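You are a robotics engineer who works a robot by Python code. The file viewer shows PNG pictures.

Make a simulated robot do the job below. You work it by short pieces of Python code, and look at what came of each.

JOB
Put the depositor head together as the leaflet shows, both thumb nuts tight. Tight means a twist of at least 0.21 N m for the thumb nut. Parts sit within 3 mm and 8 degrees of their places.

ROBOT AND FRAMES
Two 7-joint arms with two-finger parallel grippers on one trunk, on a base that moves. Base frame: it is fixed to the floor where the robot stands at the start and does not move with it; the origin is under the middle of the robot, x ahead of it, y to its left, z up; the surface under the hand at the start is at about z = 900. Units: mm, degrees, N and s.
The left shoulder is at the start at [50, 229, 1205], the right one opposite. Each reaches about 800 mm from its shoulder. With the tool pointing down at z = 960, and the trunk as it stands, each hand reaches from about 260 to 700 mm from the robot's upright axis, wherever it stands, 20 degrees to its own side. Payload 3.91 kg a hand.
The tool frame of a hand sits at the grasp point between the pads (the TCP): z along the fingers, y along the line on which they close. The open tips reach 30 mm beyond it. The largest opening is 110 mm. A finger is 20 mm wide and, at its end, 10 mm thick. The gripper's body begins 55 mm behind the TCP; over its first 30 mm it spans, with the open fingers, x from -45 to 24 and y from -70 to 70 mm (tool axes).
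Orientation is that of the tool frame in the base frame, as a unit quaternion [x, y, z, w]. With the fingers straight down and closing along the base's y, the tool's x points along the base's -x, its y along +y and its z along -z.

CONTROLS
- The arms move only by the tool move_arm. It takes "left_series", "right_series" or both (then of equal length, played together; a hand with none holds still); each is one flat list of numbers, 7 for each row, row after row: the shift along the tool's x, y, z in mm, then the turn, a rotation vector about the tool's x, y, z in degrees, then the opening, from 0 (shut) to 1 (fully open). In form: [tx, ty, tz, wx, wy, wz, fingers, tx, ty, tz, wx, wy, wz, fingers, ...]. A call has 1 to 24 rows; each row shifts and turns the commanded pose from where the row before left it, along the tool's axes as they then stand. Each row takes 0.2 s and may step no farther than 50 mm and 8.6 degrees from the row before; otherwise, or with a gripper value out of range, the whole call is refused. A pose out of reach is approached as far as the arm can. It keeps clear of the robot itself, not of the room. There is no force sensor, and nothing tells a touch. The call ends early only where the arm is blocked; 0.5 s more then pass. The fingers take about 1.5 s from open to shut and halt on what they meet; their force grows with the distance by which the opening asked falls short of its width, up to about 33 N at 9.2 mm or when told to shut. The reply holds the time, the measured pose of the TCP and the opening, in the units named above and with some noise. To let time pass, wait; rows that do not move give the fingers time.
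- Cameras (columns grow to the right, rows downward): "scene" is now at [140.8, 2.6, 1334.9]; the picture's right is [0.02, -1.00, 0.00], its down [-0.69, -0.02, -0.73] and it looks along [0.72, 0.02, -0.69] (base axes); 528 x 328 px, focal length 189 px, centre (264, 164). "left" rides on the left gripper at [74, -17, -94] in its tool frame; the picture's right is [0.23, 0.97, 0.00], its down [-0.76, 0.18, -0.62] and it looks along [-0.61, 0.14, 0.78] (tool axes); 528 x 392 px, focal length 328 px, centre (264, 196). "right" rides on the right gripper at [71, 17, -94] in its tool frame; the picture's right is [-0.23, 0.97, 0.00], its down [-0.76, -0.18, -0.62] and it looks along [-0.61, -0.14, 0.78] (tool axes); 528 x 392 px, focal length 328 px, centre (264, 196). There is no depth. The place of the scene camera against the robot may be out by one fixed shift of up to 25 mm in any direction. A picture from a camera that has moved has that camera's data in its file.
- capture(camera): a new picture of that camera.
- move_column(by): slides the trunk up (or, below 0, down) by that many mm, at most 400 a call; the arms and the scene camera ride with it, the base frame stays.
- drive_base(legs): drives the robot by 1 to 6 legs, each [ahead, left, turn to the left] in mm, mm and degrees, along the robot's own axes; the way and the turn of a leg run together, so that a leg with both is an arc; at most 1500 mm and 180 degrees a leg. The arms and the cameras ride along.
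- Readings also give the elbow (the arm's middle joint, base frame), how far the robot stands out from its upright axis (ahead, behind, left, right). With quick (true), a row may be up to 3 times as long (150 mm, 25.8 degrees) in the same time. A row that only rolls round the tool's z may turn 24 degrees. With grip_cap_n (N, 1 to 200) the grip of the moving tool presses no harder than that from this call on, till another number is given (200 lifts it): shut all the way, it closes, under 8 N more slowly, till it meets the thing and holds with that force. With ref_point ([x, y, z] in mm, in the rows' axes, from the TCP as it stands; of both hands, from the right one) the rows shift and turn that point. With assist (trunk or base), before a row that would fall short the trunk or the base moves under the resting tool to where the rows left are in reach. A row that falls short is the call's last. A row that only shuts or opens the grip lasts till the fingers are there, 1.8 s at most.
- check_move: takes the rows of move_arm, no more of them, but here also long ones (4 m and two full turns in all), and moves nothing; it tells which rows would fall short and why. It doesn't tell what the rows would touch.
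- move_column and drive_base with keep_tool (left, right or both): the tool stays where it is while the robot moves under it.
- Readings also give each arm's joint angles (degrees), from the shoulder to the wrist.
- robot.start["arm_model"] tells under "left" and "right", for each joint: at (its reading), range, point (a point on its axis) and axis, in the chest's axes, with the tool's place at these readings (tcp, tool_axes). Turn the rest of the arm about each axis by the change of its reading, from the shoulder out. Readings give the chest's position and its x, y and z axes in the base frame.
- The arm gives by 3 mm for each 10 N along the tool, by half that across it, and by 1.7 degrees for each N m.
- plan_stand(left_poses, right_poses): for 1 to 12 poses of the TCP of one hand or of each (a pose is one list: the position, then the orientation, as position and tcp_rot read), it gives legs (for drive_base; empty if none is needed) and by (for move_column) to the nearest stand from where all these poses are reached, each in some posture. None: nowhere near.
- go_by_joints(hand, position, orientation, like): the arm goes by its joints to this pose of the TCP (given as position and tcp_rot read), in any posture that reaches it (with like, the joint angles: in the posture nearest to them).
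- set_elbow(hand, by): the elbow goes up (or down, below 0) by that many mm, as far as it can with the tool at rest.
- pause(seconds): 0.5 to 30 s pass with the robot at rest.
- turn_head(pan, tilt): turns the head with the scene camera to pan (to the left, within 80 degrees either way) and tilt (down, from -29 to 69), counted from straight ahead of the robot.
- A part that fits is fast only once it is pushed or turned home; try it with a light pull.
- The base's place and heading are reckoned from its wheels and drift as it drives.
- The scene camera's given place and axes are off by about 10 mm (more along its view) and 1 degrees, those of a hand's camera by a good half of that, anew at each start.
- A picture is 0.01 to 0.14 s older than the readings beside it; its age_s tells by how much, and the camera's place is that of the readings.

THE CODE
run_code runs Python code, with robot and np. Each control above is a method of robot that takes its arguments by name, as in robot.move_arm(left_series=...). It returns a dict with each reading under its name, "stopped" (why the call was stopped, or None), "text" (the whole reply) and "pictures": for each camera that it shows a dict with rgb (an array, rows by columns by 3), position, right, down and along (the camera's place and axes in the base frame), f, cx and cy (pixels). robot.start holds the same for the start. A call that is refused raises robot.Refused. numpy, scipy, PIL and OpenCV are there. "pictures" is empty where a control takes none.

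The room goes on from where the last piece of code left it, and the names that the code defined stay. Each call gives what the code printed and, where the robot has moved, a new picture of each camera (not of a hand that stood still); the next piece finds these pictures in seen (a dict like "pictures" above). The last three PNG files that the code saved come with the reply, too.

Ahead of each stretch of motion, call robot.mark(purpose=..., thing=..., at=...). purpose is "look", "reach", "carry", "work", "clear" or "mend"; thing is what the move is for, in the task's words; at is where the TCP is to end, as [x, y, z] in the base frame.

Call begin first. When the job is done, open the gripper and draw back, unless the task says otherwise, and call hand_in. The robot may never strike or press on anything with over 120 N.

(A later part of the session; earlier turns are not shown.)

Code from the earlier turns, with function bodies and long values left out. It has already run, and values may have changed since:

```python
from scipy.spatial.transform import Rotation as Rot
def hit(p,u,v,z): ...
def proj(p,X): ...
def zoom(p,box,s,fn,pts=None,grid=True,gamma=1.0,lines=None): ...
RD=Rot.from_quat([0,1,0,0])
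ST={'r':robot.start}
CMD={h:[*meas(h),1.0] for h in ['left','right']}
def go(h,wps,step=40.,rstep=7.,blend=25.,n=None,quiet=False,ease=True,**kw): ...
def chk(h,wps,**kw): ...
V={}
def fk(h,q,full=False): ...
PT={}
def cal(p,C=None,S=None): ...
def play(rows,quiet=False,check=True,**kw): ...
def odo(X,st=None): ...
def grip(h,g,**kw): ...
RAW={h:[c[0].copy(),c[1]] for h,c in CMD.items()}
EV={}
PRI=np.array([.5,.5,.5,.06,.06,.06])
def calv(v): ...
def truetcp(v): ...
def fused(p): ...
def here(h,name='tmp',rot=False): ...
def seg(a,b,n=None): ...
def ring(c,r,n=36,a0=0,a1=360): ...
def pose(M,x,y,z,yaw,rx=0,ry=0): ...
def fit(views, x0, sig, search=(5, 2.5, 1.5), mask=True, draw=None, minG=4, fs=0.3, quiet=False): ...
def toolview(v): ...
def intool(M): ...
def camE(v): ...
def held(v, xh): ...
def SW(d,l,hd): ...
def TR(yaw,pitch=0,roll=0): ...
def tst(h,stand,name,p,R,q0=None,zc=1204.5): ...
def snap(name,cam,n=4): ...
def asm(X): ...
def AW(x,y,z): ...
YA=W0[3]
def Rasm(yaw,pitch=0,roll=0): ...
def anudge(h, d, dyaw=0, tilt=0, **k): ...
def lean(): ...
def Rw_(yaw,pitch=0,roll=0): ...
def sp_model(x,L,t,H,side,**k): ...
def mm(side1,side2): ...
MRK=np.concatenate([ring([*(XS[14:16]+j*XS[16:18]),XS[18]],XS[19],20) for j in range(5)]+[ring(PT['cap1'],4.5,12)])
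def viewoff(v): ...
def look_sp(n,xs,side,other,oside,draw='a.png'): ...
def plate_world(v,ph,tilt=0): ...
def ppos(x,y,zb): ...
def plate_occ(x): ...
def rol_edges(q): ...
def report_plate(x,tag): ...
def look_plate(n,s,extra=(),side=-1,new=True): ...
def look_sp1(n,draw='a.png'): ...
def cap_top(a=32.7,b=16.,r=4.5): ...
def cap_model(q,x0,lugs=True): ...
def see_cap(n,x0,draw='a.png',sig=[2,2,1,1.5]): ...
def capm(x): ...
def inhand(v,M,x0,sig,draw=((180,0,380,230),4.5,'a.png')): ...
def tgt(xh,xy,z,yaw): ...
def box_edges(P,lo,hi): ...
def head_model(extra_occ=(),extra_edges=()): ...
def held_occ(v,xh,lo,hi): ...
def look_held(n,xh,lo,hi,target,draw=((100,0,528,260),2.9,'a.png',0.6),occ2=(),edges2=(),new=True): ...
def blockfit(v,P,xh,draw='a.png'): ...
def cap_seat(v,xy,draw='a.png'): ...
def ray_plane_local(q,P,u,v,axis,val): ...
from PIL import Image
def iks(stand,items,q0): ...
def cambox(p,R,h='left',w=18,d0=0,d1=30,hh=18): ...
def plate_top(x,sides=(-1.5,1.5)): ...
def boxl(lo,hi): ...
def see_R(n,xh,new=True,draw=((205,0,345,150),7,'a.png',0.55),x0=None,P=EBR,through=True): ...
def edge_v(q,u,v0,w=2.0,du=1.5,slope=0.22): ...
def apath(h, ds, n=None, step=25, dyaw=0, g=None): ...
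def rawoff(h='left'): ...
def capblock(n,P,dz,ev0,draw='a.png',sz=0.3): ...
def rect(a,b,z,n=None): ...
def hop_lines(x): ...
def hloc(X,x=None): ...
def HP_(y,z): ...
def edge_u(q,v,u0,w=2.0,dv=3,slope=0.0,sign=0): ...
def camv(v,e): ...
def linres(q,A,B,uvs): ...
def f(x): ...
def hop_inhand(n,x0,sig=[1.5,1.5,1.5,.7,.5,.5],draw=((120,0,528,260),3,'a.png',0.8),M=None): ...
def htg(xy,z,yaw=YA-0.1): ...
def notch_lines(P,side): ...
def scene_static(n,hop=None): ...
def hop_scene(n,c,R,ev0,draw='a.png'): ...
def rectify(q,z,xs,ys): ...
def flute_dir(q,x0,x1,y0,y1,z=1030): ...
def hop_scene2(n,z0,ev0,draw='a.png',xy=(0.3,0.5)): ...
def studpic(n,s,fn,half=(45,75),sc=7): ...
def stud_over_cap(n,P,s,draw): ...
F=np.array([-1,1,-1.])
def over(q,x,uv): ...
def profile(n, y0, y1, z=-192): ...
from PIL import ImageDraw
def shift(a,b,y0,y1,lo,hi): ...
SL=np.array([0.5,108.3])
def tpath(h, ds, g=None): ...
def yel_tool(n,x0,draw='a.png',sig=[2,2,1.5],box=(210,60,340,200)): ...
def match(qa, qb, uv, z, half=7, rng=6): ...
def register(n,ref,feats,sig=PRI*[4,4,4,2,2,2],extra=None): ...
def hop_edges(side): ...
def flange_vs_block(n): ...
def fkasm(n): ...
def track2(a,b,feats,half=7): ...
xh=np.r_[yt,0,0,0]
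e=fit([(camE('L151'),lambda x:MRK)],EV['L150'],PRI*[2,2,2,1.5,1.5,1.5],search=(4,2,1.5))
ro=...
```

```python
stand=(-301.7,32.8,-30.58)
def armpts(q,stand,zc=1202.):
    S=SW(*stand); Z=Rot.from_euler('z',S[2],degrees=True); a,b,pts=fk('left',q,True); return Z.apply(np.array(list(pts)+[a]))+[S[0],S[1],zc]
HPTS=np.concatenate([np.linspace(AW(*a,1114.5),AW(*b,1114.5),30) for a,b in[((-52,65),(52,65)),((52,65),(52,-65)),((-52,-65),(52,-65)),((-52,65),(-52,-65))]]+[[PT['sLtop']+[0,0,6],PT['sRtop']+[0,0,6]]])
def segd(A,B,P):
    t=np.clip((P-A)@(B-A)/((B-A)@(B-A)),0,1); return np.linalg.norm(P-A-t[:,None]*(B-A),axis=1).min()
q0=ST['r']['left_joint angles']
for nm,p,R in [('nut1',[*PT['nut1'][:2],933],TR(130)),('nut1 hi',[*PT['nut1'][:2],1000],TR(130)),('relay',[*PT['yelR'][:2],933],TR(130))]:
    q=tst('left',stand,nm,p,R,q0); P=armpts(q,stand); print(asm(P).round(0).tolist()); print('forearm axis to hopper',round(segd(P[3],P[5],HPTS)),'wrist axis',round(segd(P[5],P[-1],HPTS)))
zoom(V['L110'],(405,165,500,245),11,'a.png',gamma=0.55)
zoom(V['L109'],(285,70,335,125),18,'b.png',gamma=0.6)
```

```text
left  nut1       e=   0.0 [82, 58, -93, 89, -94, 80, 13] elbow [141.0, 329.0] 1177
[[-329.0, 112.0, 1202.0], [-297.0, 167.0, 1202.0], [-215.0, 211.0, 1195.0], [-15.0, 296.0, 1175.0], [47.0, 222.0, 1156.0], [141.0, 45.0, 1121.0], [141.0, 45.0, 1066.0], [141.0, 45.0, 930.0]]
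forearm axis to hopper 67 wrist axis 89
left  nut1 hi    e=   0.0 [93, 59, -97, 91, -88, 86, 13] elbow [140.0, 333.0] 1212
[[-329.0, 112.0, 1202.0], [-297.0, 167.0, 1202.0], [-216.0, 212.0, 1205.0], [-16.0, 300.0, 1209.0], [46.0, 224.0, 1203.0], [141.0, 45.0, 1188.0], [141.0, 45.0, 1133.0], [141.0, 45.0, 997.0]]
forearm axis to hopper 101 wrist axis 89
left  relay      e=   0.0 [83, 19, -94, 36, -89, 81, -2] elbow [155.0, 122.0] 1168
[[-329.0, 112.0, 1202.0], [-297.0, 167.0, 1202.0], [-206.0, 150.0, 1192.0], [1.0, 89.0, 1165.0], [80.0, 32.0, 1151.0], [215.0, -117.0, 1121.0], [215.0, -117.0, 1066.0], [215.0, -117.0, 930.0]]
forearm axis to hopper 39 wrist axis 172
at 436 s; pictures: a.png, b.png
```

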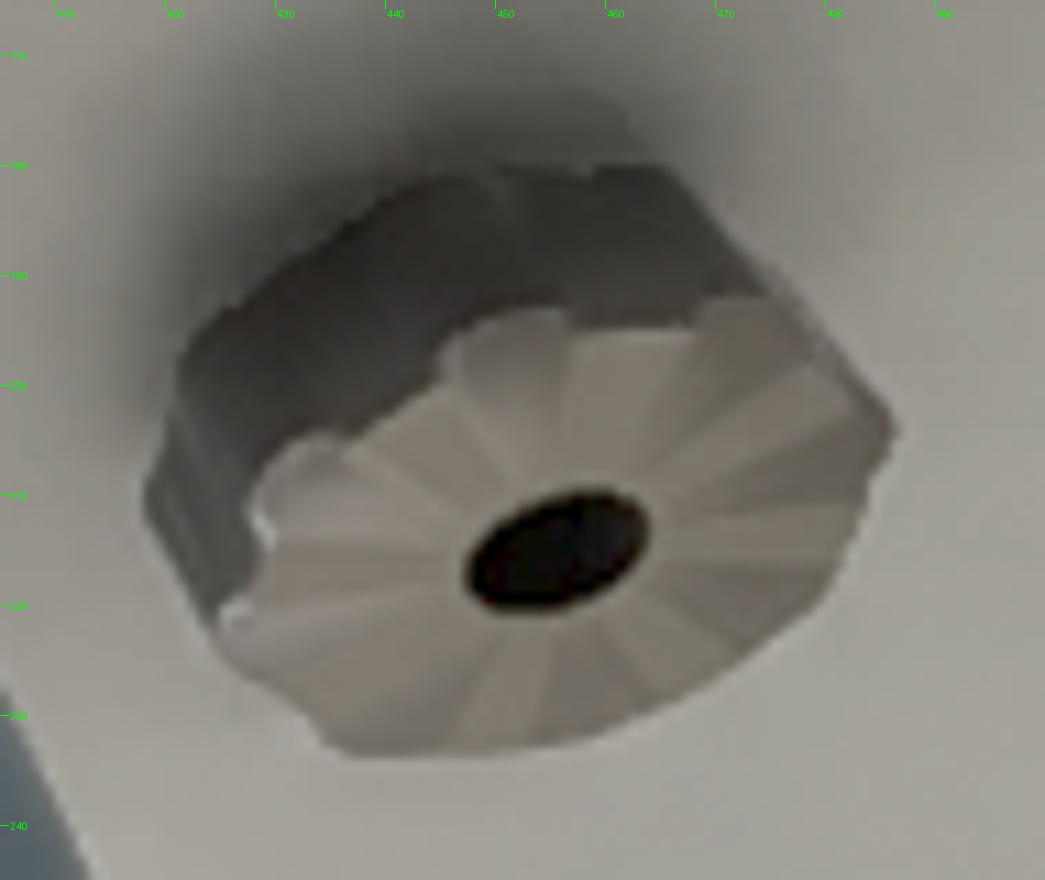

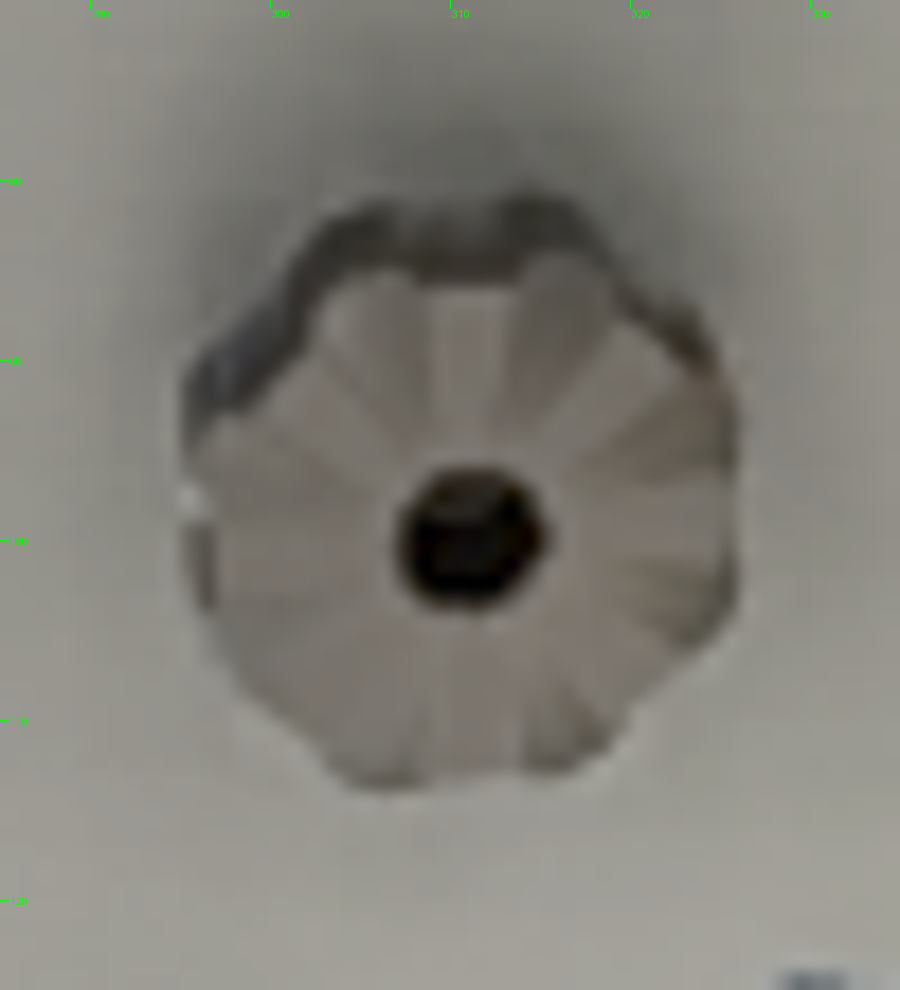

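```python
def armdraw(n,q,stand,zc,fn,box,rad=(55,45,40)):
    P=armpts(q,stand,zc); cq=cal(n); zoom(cq,box,5,fn,gamma=0.7,lines=[P[2:]]); im=Image.open(fn); d=ImageDraw.Draw(im)
    for X,r in [(P[3],50),((P[3]*2+P[5])/3,40),((P[3]+2*P[5])/3,40),(P[5],40)]:
        u,v=proj(cq,X); rr=r*cq['f']/((X-cq['position'])@cq['along'])*5; x_,y_=(u-box[0])*5,(v-box[1])*5; d.ellipse([x_-rr,y_-rr,x_+rr,y_+rr],outline=(255,0,255))
    im.save(fn); print('axis to hopper',round(segd(P[3],P[5],HPTS)),round(segd(P[4],P[5],HPTS)),asm(P[3:6]).round(0).tolist())
armdraw('S57',[91.7,58.1,-101.9,71.9,-85.9,80.4,-119.5],(-303.2,18.4,-48.2),1200.7,'a.png',(100,10,340,160))
armdraw('S46',[90.1,72.3,-103.2,96.7,-91.5,76.8,-93.5],(-303.2,18.4,-48.2),1204.8,'b.png',(80,10,320,160))
```

```text
axis to hopper 87 99 [[55.0, 135.0, 1202.0], [119.0, 62.0, 1187.0], [217.0, -114.0, 1153.0]]
axis to hopper 65 71 [[36.0, 210.0, 1200.0], [84.0, 127.0, 1178.0], [145.0, -62.0, 1132.0]]
at 436 s; pictures: a.png, b.png
```

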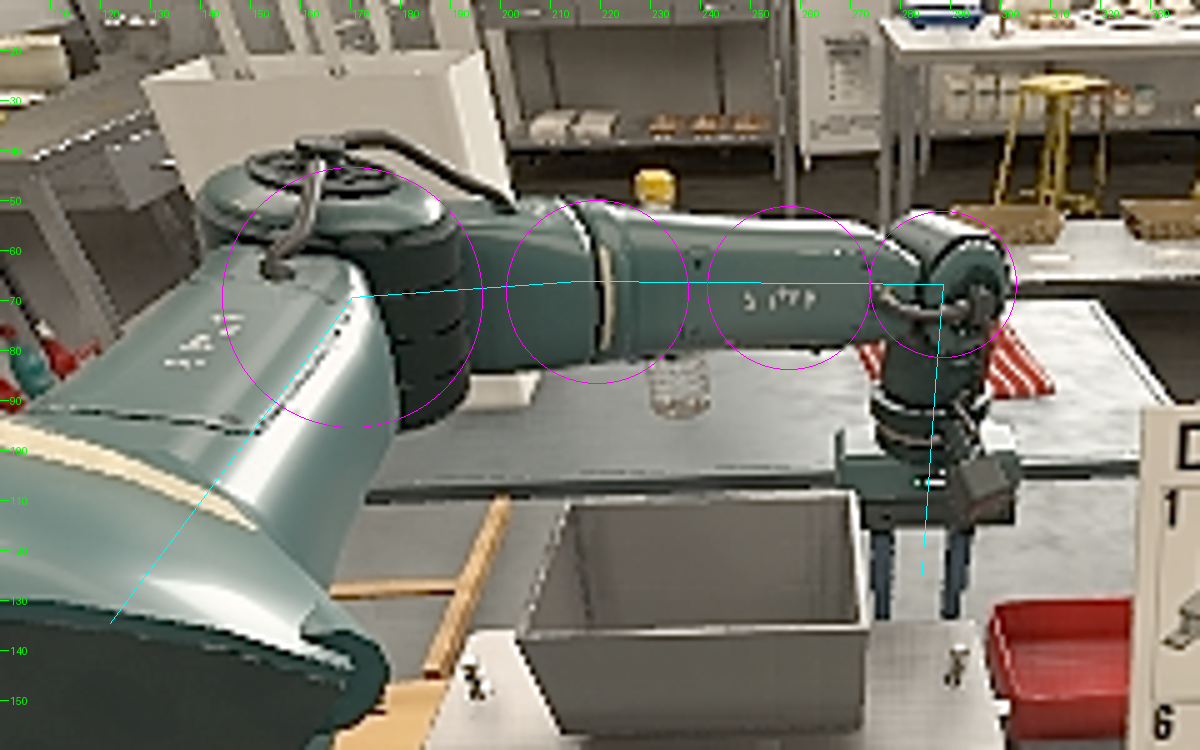

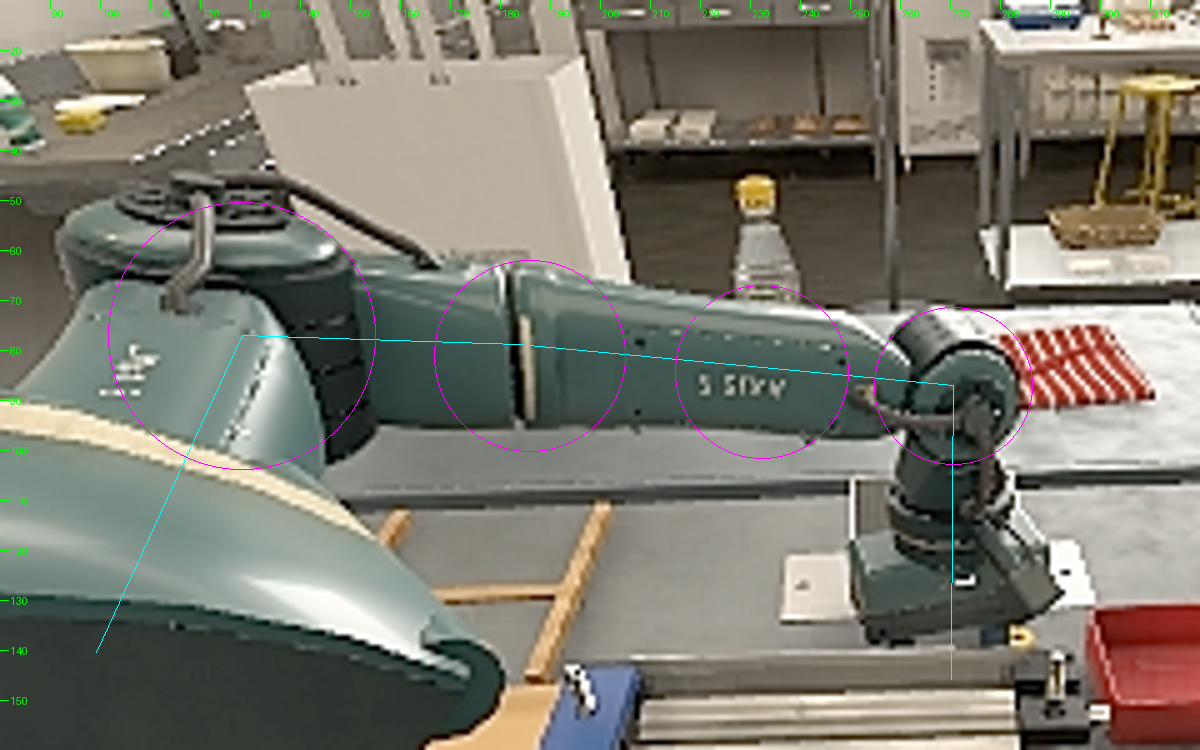

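```python
q=calv('L109'); N1=PT['nut1']
tipsuv=[(305.5,85.3),(316.5,84.2),(326,103),(317,112.3),(306,113.5)]
an=[np.degrees(np.arctan2(*(hit(q,*uv,911)-N1)[[1,0]])) for uv in tipsuv]; ph=np.degrees(np.angle(np.exp(8j*np.radians(an)).mean()))/8
print(np.round(an),'lobe phase (world)',ph)
yw=ph+22.5+45*np.round((YA+130-ph-22.5)/45); print('grasp yaw world',yw,'asm',yw-YA)
p0=CMD['left'][0].copy()
robot.mark(purpose='clear',thing='yellow spacer',at=[float(v) for v in p0+[0,0,33]])
tpath('left',[[0,0,-2.4]])
grip('left',0.255)
here('left','L154',rot=True); snap('L154','left',6)
p0=CMD['left'][0].copy()
robot.mark(purpose='reach',thing='thumb nut',at=[float(v) for v in odo([N1[0],N1[1],931.5])])
Rn=Rw_(yw)
go('left',[(p0+[0,0,34],None,0.255),(odo(AW(108,110,1112)),Rasm(62),0.3),(odo(AW(141,52,1030)),Rw_(yw-12),0.35),(odo([N1[0],N1[1],956]),Rn,0.35)],step=32,rstep=8,blend=16)
here('left','L155',rot=True); snap('L155','left',6); snap('S62','scene',6); print(lean(),rawoff())
zoom(cal('L155'),(215,55,325,165),9,'a.png',gamma=0.55,pts=[N1]); zoom(V['L154'],(225,85,325,185),8,'b.png')
```

```text
[-137. -179.   89.   43.    3.] lobe phase (world) -0.19794690086219874
grasp yaw world 112.3020530991378 asm 123.5020530991378
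gap 27.7 t 437.1
left at [642.7  42.4 954.2] err [-1.1 -0.7 -1.8] rot err [-0.  -0.  -0.3] gap 38.7 J [81.2, 58.4, -87.8, 90.1, -94.6, 84.8, 5.0] elb [553.3, 329.5, 1174.6] t 441.1
([0.0, 0.0], 1200.2) [-0.2  0.5  1.1]
at 441 s; pictures: scene, left, a.png, b.png
```

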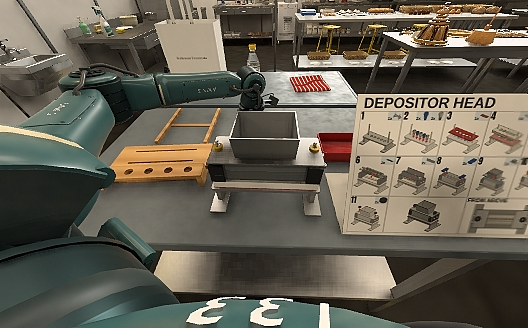

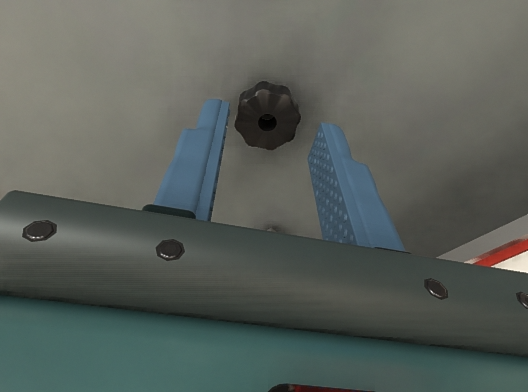

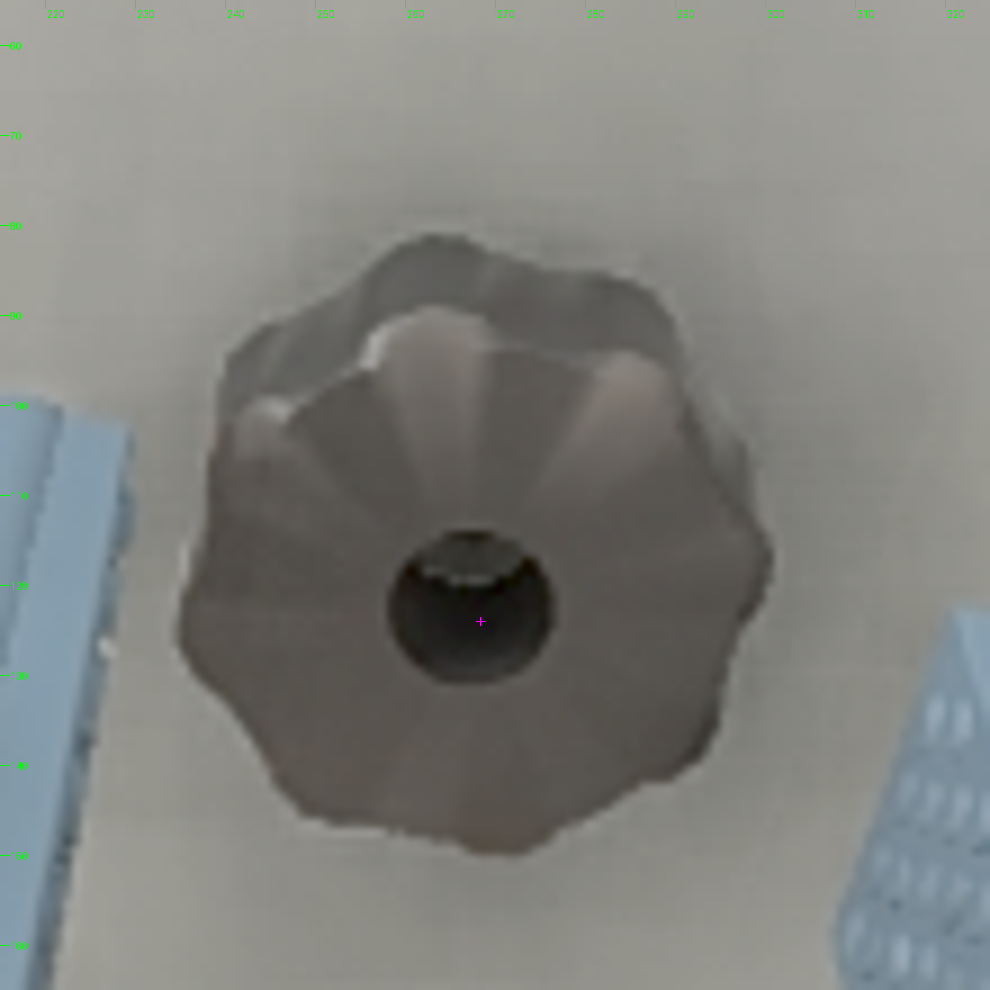

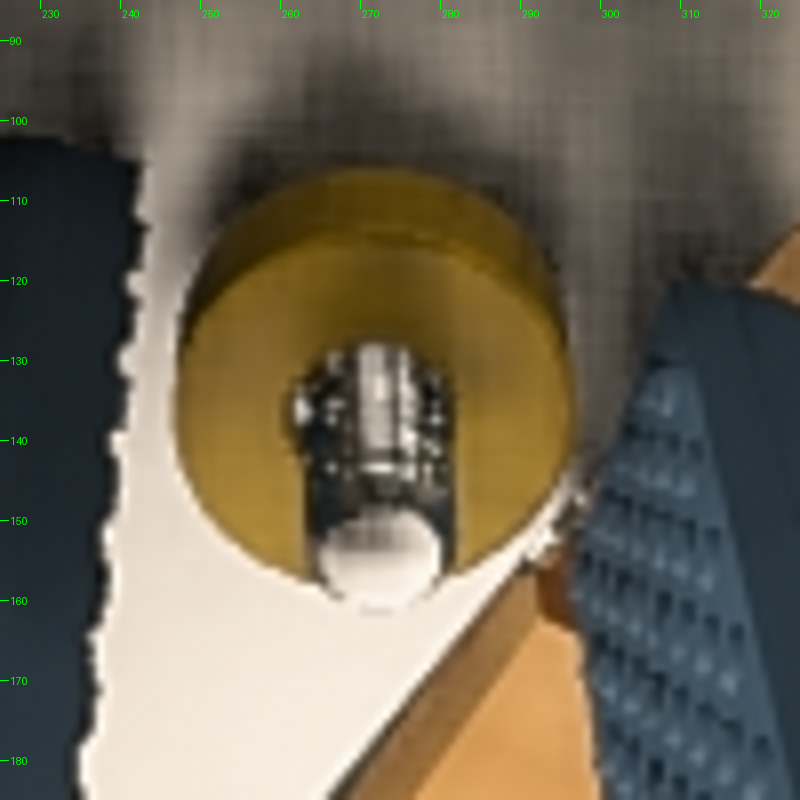

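```python
def lobes(ph,r0,rt,rl,z,a0,a1,n=None):
    n=n or int((a1-a0)/4); t=np.radians(a0+(a1-a0)*(np.arange(n)+.5)/n)
    def f(t):
        d=(t-np.radians(ph)+np.pi/8)%(np.pi/4)-np.pi/8; rc=rt-rl; s=rl**2-(rc*np.sin(d))**2
        r=np.maximum(np.where(s>0,rc*np.cos(d)+np.sqrt(np.maximum(s,0)),0),r0); return np.c_[r*np.cos(t),r*np.sin(t),np.full(n,float(z))]
    return np.stack([f(t),f(t+0.01)],1)
def nut_model(x,o,d):
    # x: centre of the underside, phase; d: core, tip, lobe radius, side height, top height, hole radius
    r0,rt,rl,zs,zt,rh=d; v=o[:2]-x[:2]; a=round(np.degrees(np.arctan2(v[1],v[0])))
    return np.concatenate([lobes(x[3],r0,rt,rl,0,a-65,a+65),lobes(x[3],r0,rt,rl,zs,a-60,a+60),lobes(x[3],r0,rt,rl,zs,a+85,a+275),ring([0,0,zt],rh,24),ring([0,0,0],rh,6,a+150,a+210)])+x[:3]
qt=toolview('L155'); o=qt['position']*F; p,R=truetcp('L155'); n0=F*R.inv().apply(np.r_[N1[:2],900]-p); print(n0,o)
x=fit([(qt,lambda x:intool(nut_model(x[:4],o,x[4:])))],np.r_[n0+[0,-0.5,0],22.5,13.3,15,3.5,10,14,4.2],[2,2,1,5,.7,.7,.7,2,2,.4],search=(4,2.5,1.5,1.2),minG=1.5,draw={0:((215,60,325,165),9,'a.png',0.55)})
ND=x[4:].copy()
```

```text
[  0.2  -1.1 -54.6] [-67.7 -19.4 100.2]
fit [  1.41  -1.23 -53.92  21.79  14.59  15.85   4.59  10.55  11.56   4.38] +- [0.43 0.12 0.95 0.36 0.1  0.11 0.25 0.18 0.21 0.05] [(133, 0.12)]
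at 441 s; pictures: a.png
```

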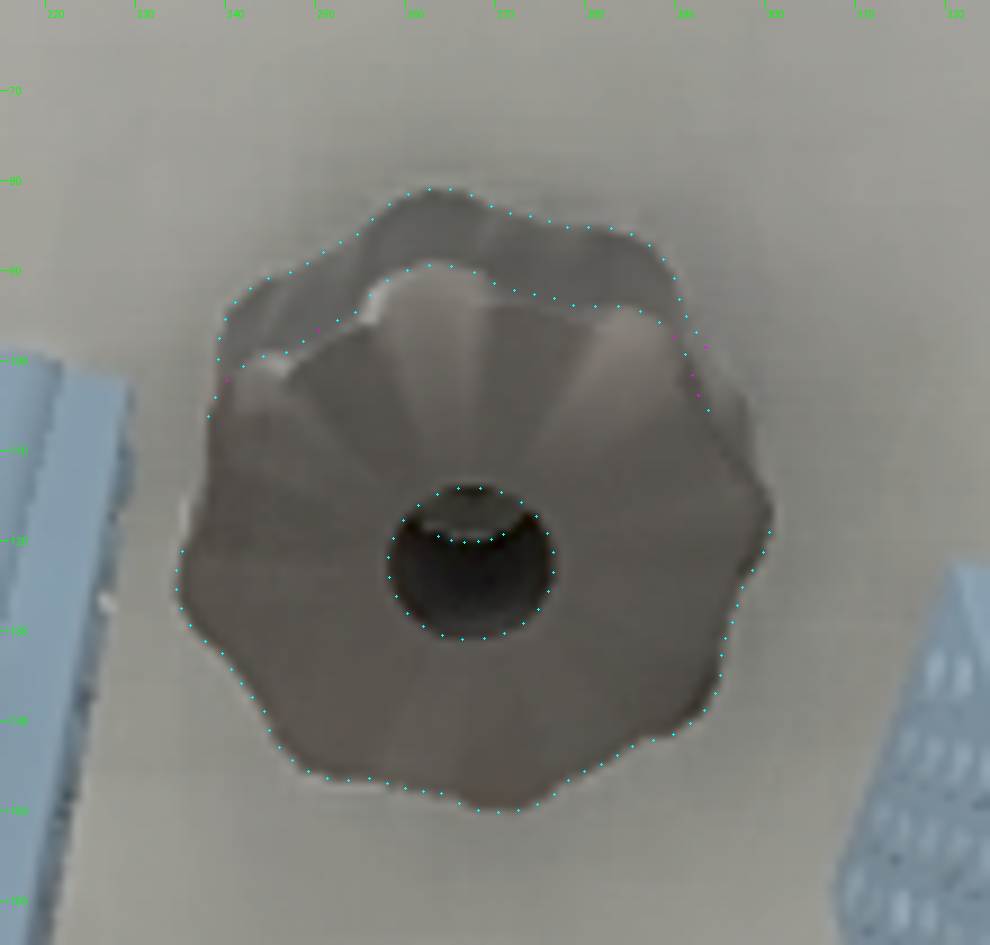

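```python
EV['L110']=np.zeros(6)
views=['L155','L110','L109','L125']
def mk(i,v):
    base=EV.get(v,np.zeros(6)); o=calv(v)['position']
    cam=(lambda x:camv(v,base+np.r_[x[10+3*(i-1):13+3*(i-1)],0,0,0])) if i else calv(v)
    def mod(x):
        M=nut_model(x[:4],o,x[4:10]); return M[:-6] if i else M
    return cam,mod
x0=np.r_[N1[:2]+[0,1],906,-0.5,14.1,15.3,4.4,10.2,11.1,4.23,np.zeros(9)]
xx=fit([mk(i,v) for i,v in enumerate(views)],x0,np.r_[2,2,3,3,.5,.5,.3,1.5,1.5,.3,np.full(9,0.9)],search=(5,3,2,1.5,1.2),minG=1.5,draw={0:((215,60,325,165),6,'a.png',0.55),1:((405,165,500,245),9,'b.png',0.55)})
best=[]
for k,v in V.items():
    if v.get('cam')=='right' and v.get('stand') in(5,6,7,8): best.append((k,v['gap'],int(fused(v)[0][2])))
print(best)
```

```text
fit [659.02  14.42 903.68  -0.75  14.32  15.55   4.67  10.21  11.26   4.2   -0.18   0.98   0.97   0.28   0.47  -0.51  -0.55  -0.19  -0.82] +- [0.15 0.2  0.53 0.26 0.06 0.06 0.16 0.11 0.12 0.04 0.25 0.41 0.45 0.19 0.29 0.75 0.48 0.33 0.64] [(132, 0.17), (107, 0.17), (130, 0.19), (122, 0.11)]
[('R33', 0.0, 1219), ('R34', 0.0, 1220), ('R35', 51.5, 991), ('R36', 46.8, 933), ('R37', 26.7, 933), ('R38', 26.6, 971), ('R39', 26.6, 935), ('R40', 37.9, 932), ('R41', 37.9, 950), ('R42', 35.0, 935), ('R43', 35.0, 932), ('R44', 19.5, 932), ('R45', 19.5, 969), ('R46', 19.5, 950), ('R47', 19.5, 950), ('R48', 19.5, 949), ('R49', 34.7, 949), ('R50', 34.7, 994), ('R51', 41.8, 987), ('R52', 41.8, 939), ('R53', 41.8, 937), ('R54', 32.2, 937), ('R55', 32.1, 966), ('R56', 32.1, 1118), ('R57', 32.1, 1164)]
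at 441 s; pictures: a.png, b.png
```

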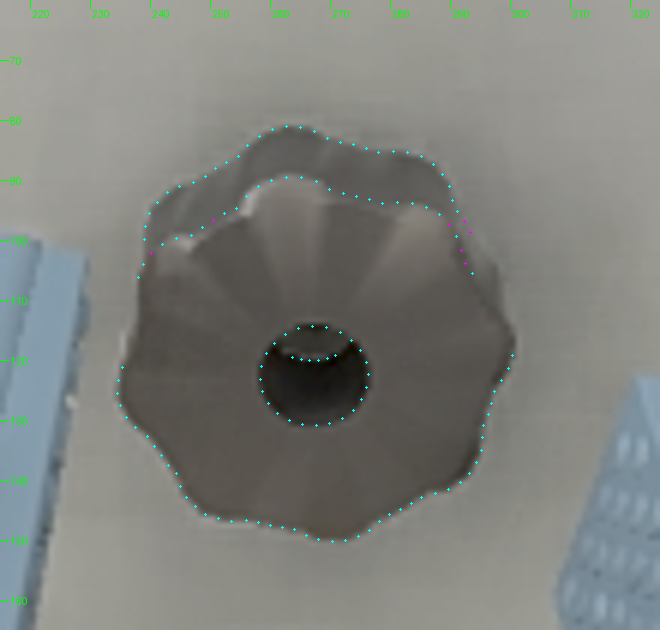

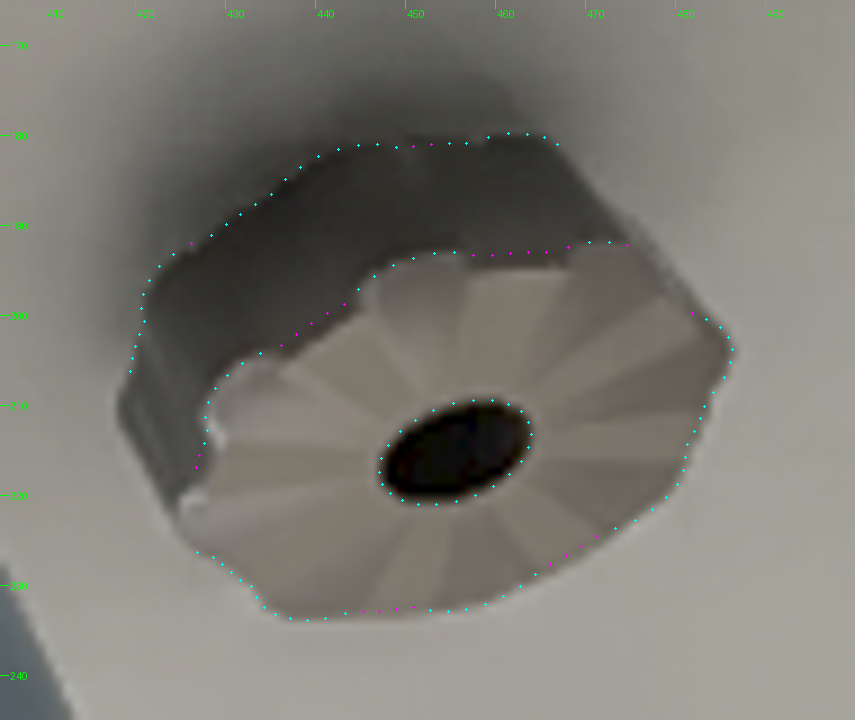

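```python
ND=xx[4:10].copy(); p,R=truetcp('L155'); d=R.inv().apply(np.r_[xx[:2],932.6]-p); print(d)
def nut_tool(n,x0,sig=[1.5,1.5,1.5,3],draw='a.png',box=(215,70,325,180),bottom=False,quiet=False):
    qt=toolview(n); o=qt['position']*F
    return fit([(qt,lambda x:intool(nut_model(x,o,ND)[:-6]))],x0,sig,search=(5,2.5,1.5,1.2),minG=1.5,draw={0:(box,8,draw,0.55)} if draw else None,quiet=quiet)
tpath('left',[d*[0.4,0.4,0.25],d*[0.8,0.8,0.7],d*[0.8,0.8,1]])
here('left','L156',rot=True); snap('L156','left',6); nt=nut_tool('L156',[0,0,-29,22]); print(lean(),rawoff(),fused(V['L156'])[0][2])
```

```text
[-0.1 -1.6 22. ]
fit [ -0.16  -0.07 -28.74  22.  ] +- [0.11 0.04 0.2  0.35] [(123, 0.18)]
([0.0, 0.0], 1205.7) [-0.2 -0.1  1.4] 932.2592276569185
at 442 s; pictures: scene, left, a.png
```

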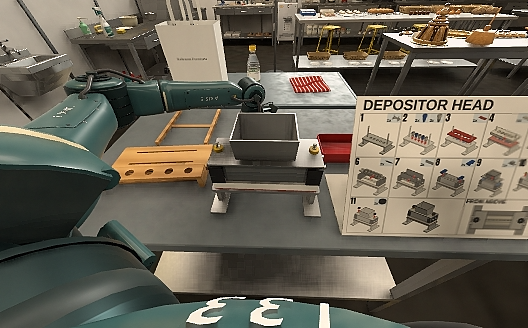

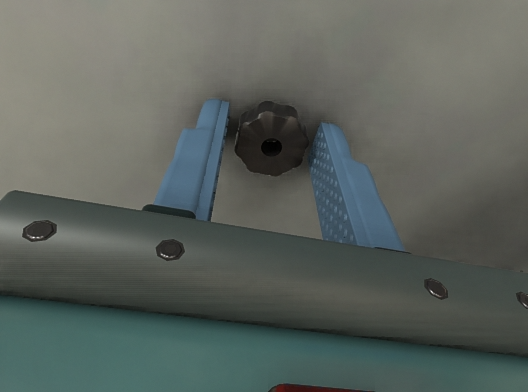

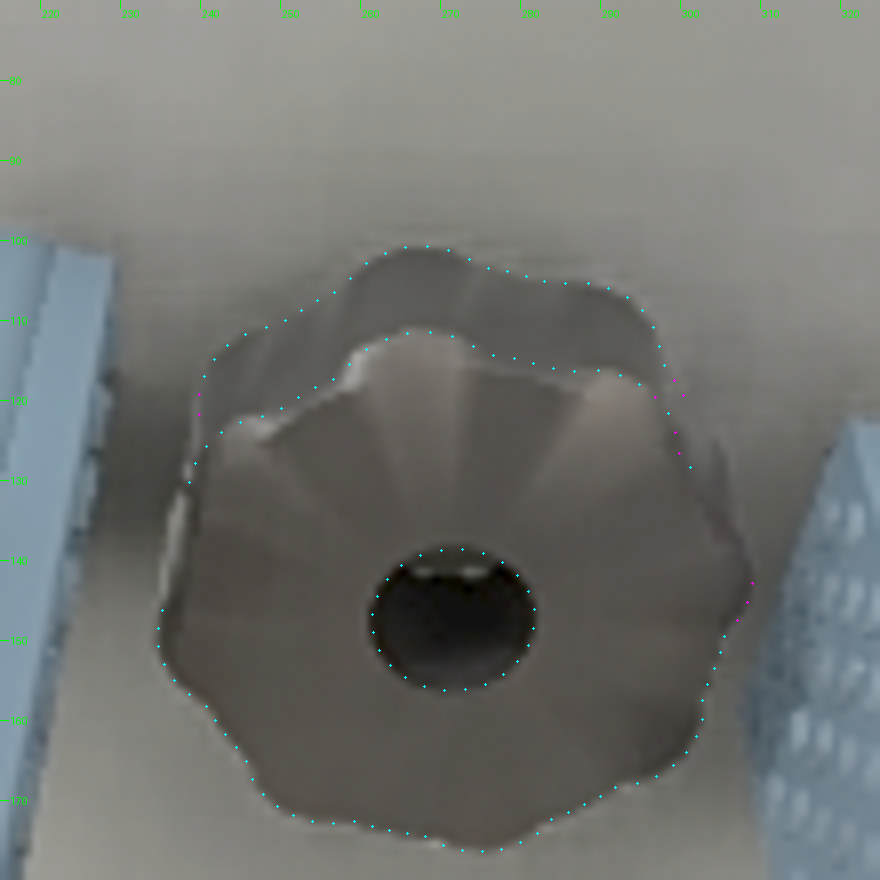

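```python
grip('left',0)
here('left','L157',rot=True); snap('L157','left',6); nt=nut_tool('L157',nt,draw=None); ZT=fused(V['L157'])[0][2]
xh=np.array([nt[0],nt[1],-32.5,0,0,0])   # underside of the nut
YS=264
p,R=tgt(xh,SL+[1.0,1.3],1081,YA+YS)
robot.mark(purpose='carry',thing='thumb nut',at=[float(v) for v in tgt(xh,SL,1066,YA+YS)[0]])
p0=CMD['left'][0].copy()
W=[(p0+[0,0,60],Rasm(140),0),(odo(AW(128,92,1095)),Rasm(190),0),(odo(AW(20,112,1126)),Rasm(250),0),(p,R,0)]
chk('left',W)
go('left',W,step=32,rstep=7.8,blend=20)
here('left','L158',rot=True); snap('L158','left',6); snap('S63','scene',6); print(lean(),rawoff(),asm(held('L158',xh)[0]))
nt2=nut_tool('L158',nt,draw=None)
zoom(cal('L158'),(205,40,345,180),7,'a.png',gamma=0.7,pts=[AW(*SL,z) for z in(1046.5,1054,1068.4)])
```

```text
gap 26.6 t 443.1
fit [ -0.27   0.02 -28.67  22.08] +- [0.14 0.06 0.27 0.43] [(92, 0.21)]
every row is in reach
left at [ 526.7  143.5 1114.8] err [0.8 1.3 1.3] rot err [-0.2  0.1  0.3] gap 26.6 J [97.6, 78.8, -77.5, 124.2, -77.1, 105.4, 161.6] elb [519.4, 432.9, 1218.3] t 447.6
([0.0, 0.1], 1205.4) [-1.2 -1.4  0.2] [   2.   110.4 1082. ]
fit [ -0.23  -0.03 -28.57  21.81] +- [0.14 0.06 0.26 0.5 ] [(75, 0.18)]
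at 448 s; pictures: scene, left, a.png
```

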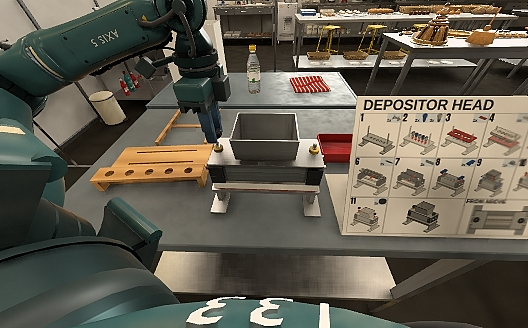

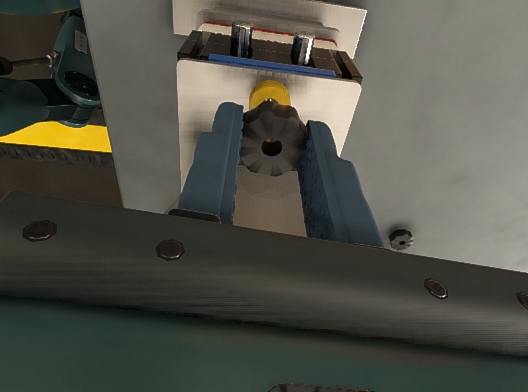

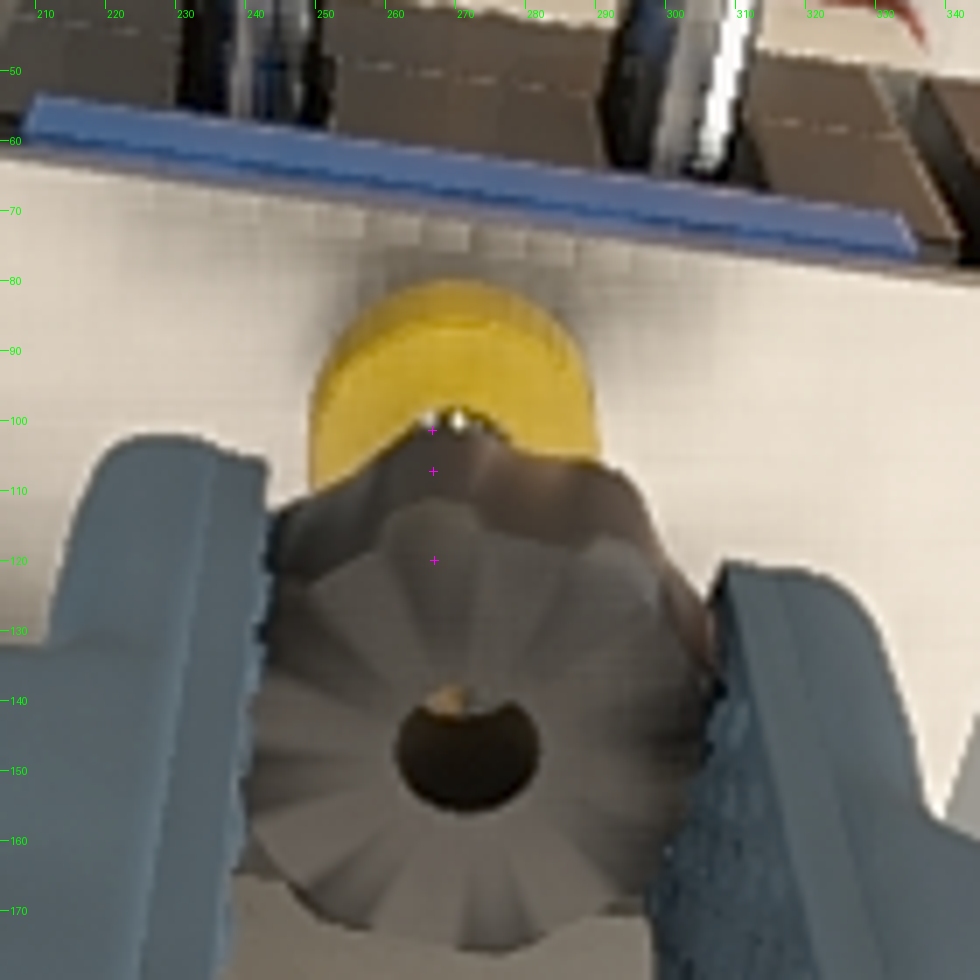

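```python
def spacer_tool(n,z0,sz=0.8,draw='a.png',span=85,x0=None):
    qt=toolview(n); o=qt['position']*F; a=np.degrees(np.arctan2(o[1],o[0]))
    mod=lambda x:intool(np.concatenate([ring(x,10.9,30,a-span,a+span),ring([x[0],x[1],x[2]-7.5],10.9,18,a-60,a+60)]))
    return fit([(qt,mod)],np.r_[x0 if x0 is not None else [0,0],z0],[3,3,sz],search=(5,2.5,1.5),draw={0:((235,65,305,135),12,draw,0.8)})
zt=fused(V['L158'])[0][2]
sp=spacer_tool('L158',1056.1-zt); print('fk z of spacer top',sp[2]+zt)
p,R=truetcp('L158'); print('spacer asm (fk frame)',asm(p+R.apply(F*sp)).round(2),'nut',asm(held('L158',xh)[0]).round(2))
q=cal('L158')
MLf=np.concatenate([seg([-44,122.5,0],[44,122.5,0],40),seg([48,118,0],[48,70,0],24),seg([-48,118,0],[-48,70,0],24)])
xl=fit([(q,lambda x:pose(MLf*[x[4],1,1],*x[:4]))],np.r_[AW(1,1,1048.6),YA,1],[3,3,.3,.5,.03],search=(5,2.5,1.5),minG=2,draw={0:((160,30,380,180),5.5,'b.png',0.8)})
print(asm(pose(np.array([[0,107.7,0.]]),*xl[:4])[0]),'half width',48*xl[4])
```

```text
fit [  0.28   0.01 -58.44] +- [0.27 0.12 0.77] [(41, 0.3)]
fk z of spacer top 1056.0912644229782
spacer asm (fk frame) [   1.9  109.7 1056.1] nut [   2.   110.4 1082. ]
fit [ 512.59    0.25 1048.59  -11.25    0.98] +- [0.15 0.11 0.3  0.08 0.  ] [(76, 0.1)]
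[   0.9  110.2 1048.6] half width 47.2137541916864
at 448 s; pictures: a.png, b.png
```

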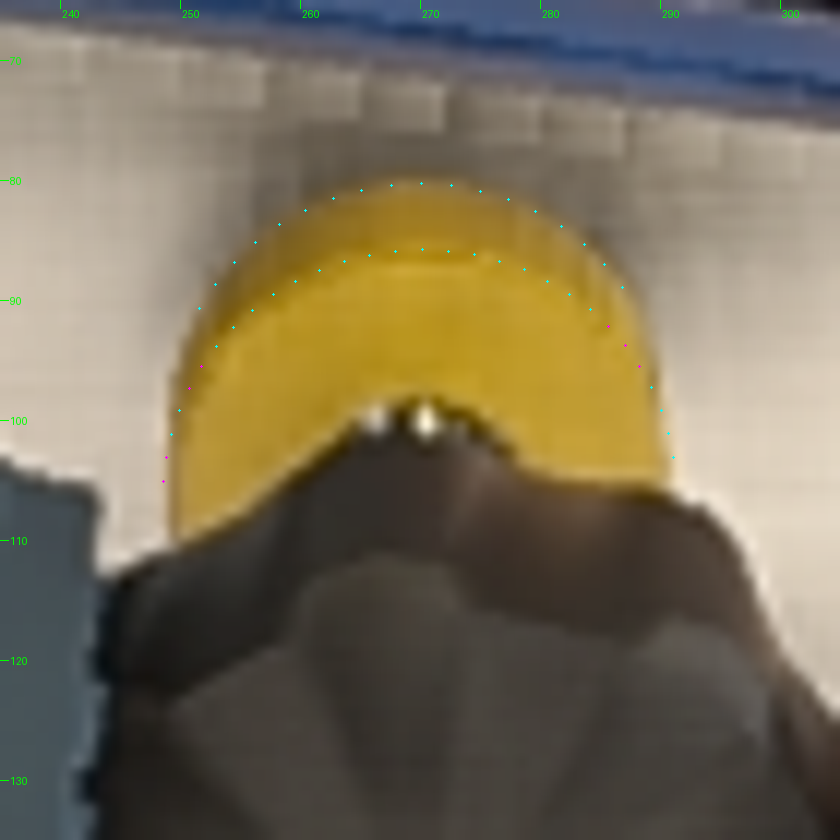

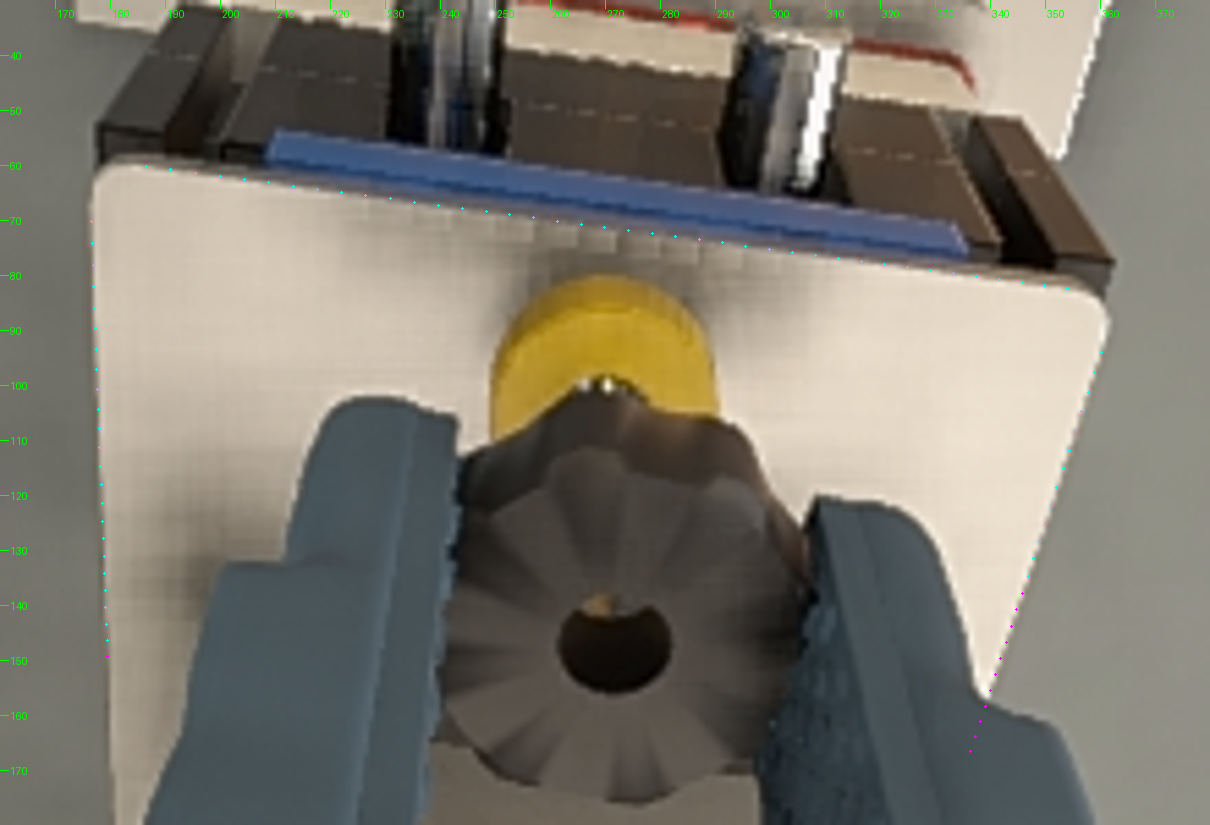

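```python
apath('left',[[0,-0.2,-3],[0,-0.3,-7],[0,-0.3,-10]])
here('left','L159',rot=True); snap('L159','left',6); zt=fused(V['L159'])[0][2]
sp=spacer_tool('L159',1055.6-zt,span=50); p,R=truetcp('L159'); a_s=asm(p+R.apply(F*sp)); a_n=asm(held('L159',xh)[0]); print(a_s.round(2),a_n.round(2),lean(),rawoff(),(R*RD.inv()).as_euler('ZYX',degrees=True))
```

```text
fit [  0.02   0.03 -48.44] +- [0.29 0.12 0.78] [(41, 0.3)]
[   1.6  108.9 1055.8] [   1.6  109.2 1071.8] ([0.0, 0.0], 1205.4) [-0.8 -0.5  0.4] [-107.    -0.2    0. ]
at 449 s; pictures: scene, left, a.png
```

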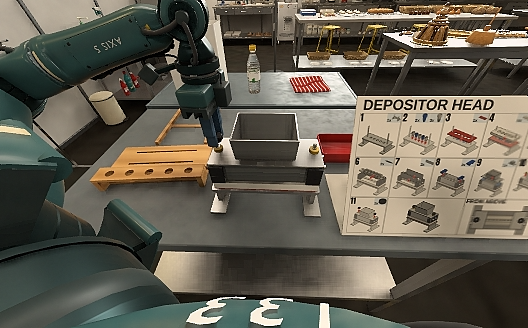

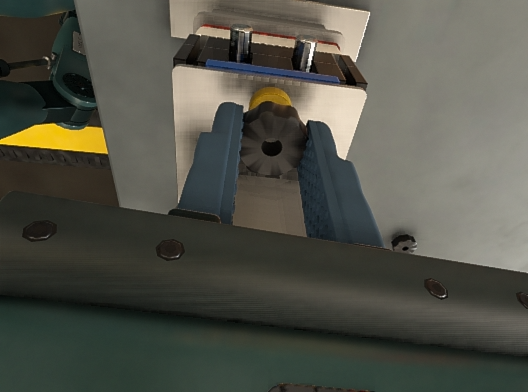

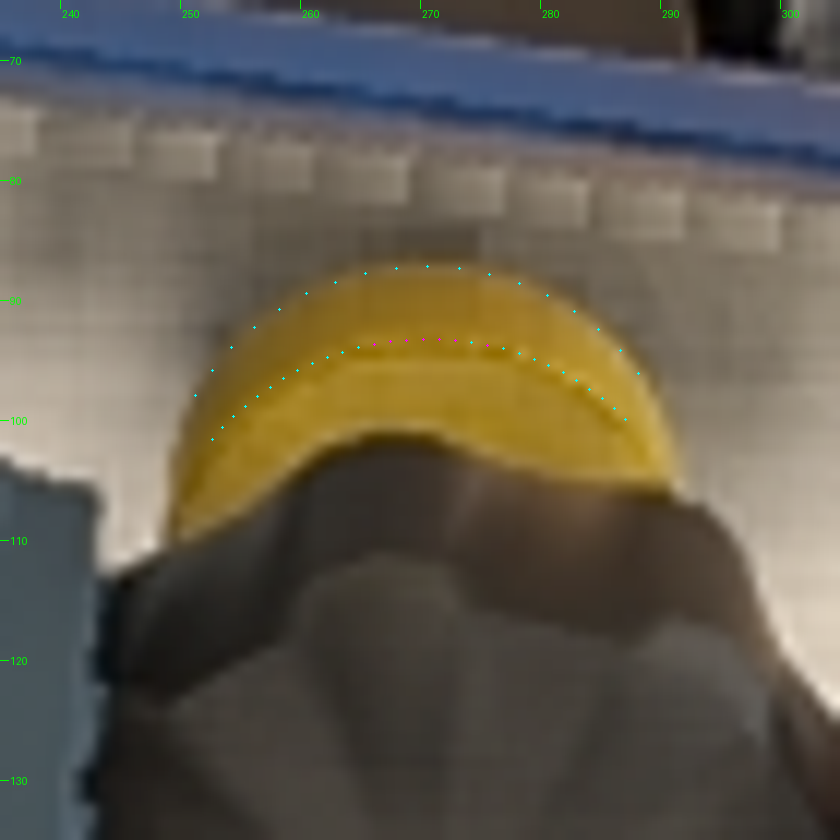

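```python
def state(n,pic=False):
    here('left',n,rot=True)
    if pic: snap(n,'left',5)
    a=asm(held(n,xh)[0]); ro=rawoff(); dR=(RAW['left'][1].inv()*CMD['left'][1]).as_rotvec(degrees=True)
    print(n,'nut',a.round(2),'raw',ro,'lean',lean(),'twist lag',dR.round(2),'J7',ST['r']['left_joint angles'][6],'gap',ST['r']['left_finger_gap'],'t',ST['r']['time']); return a,ro,dR
apath('left',[[0,0,-2.3],[0,0,-4.6],[0,0,-6.5]])
a,ro,dR=state('L160',True)
if ro[2]>-1.2:
    apath('left',[[0,0,-1.3],[0,0,-2.6]]); a,ro,dR=state('L161',True)
```

```text
L160 nut [   1.7  109.2 1065.3] raw [-0.9 -0.5  0.4] lean ([-0.1, 0.0], 1205.3) twist lag [ 0.  -0.1  0.1] J7 161.3 gap 26.6 t 449.6
L161 nut [   0.8  109.8 1063.9] raw [-0.  -1.2 -0.8] lean ([-0.2, -0.2], 1205.4) twist lag [-0.  -0.2  0.1] J7 161.1 gap 26.6 t 450.1
at 450 s; pictures: scene, left
```

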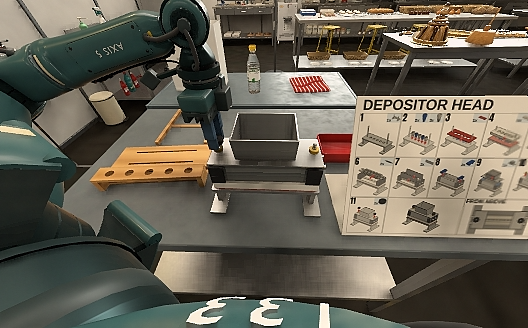

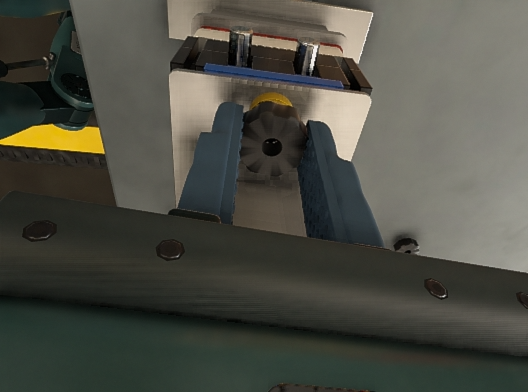

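```python
robot.mark(purpose='work',thing='thumb nut',at=[float(v) for v in CMD['left'][0]+[0,0,-8]])
try: print(robot.check_move(left_series=[0,0,0.1,0,0,20,0])['text'])
except Exception as e: print('refused',e)
def roll(angs,dz=0.,g=None):
    g=CMD['left'][2] if g is None else g; T=sum(abs(a) for a in angs)
    return play({'left':[[0,0,dz*abs(a)/T,0,0,a,g] for a in angs]},quiet=True,check=False)
tpath('left',[[0,0,0.7]])
roll([12,22,24,24,22,12])
a,ro,dR=state('L162',True); nut_tool('L162',nt,draw='a.png')
```

```text
every row is in reach
L162 nut [   0.1  108.5 1060.3] raw [ 0.8 -0.1  2.2] lean ([0.4, 0.0], 1204.0) twist lag [ 0.1 -0.2 -0.2] J7 45.7 gap 26.6 t 452.0
fit [ -0.35   0.01 -28.67  21.75] +- [0.15 0.06 0.28 0.44] [(85, 0.24)]
at 452 s; pictures: scene, left, a.png
```

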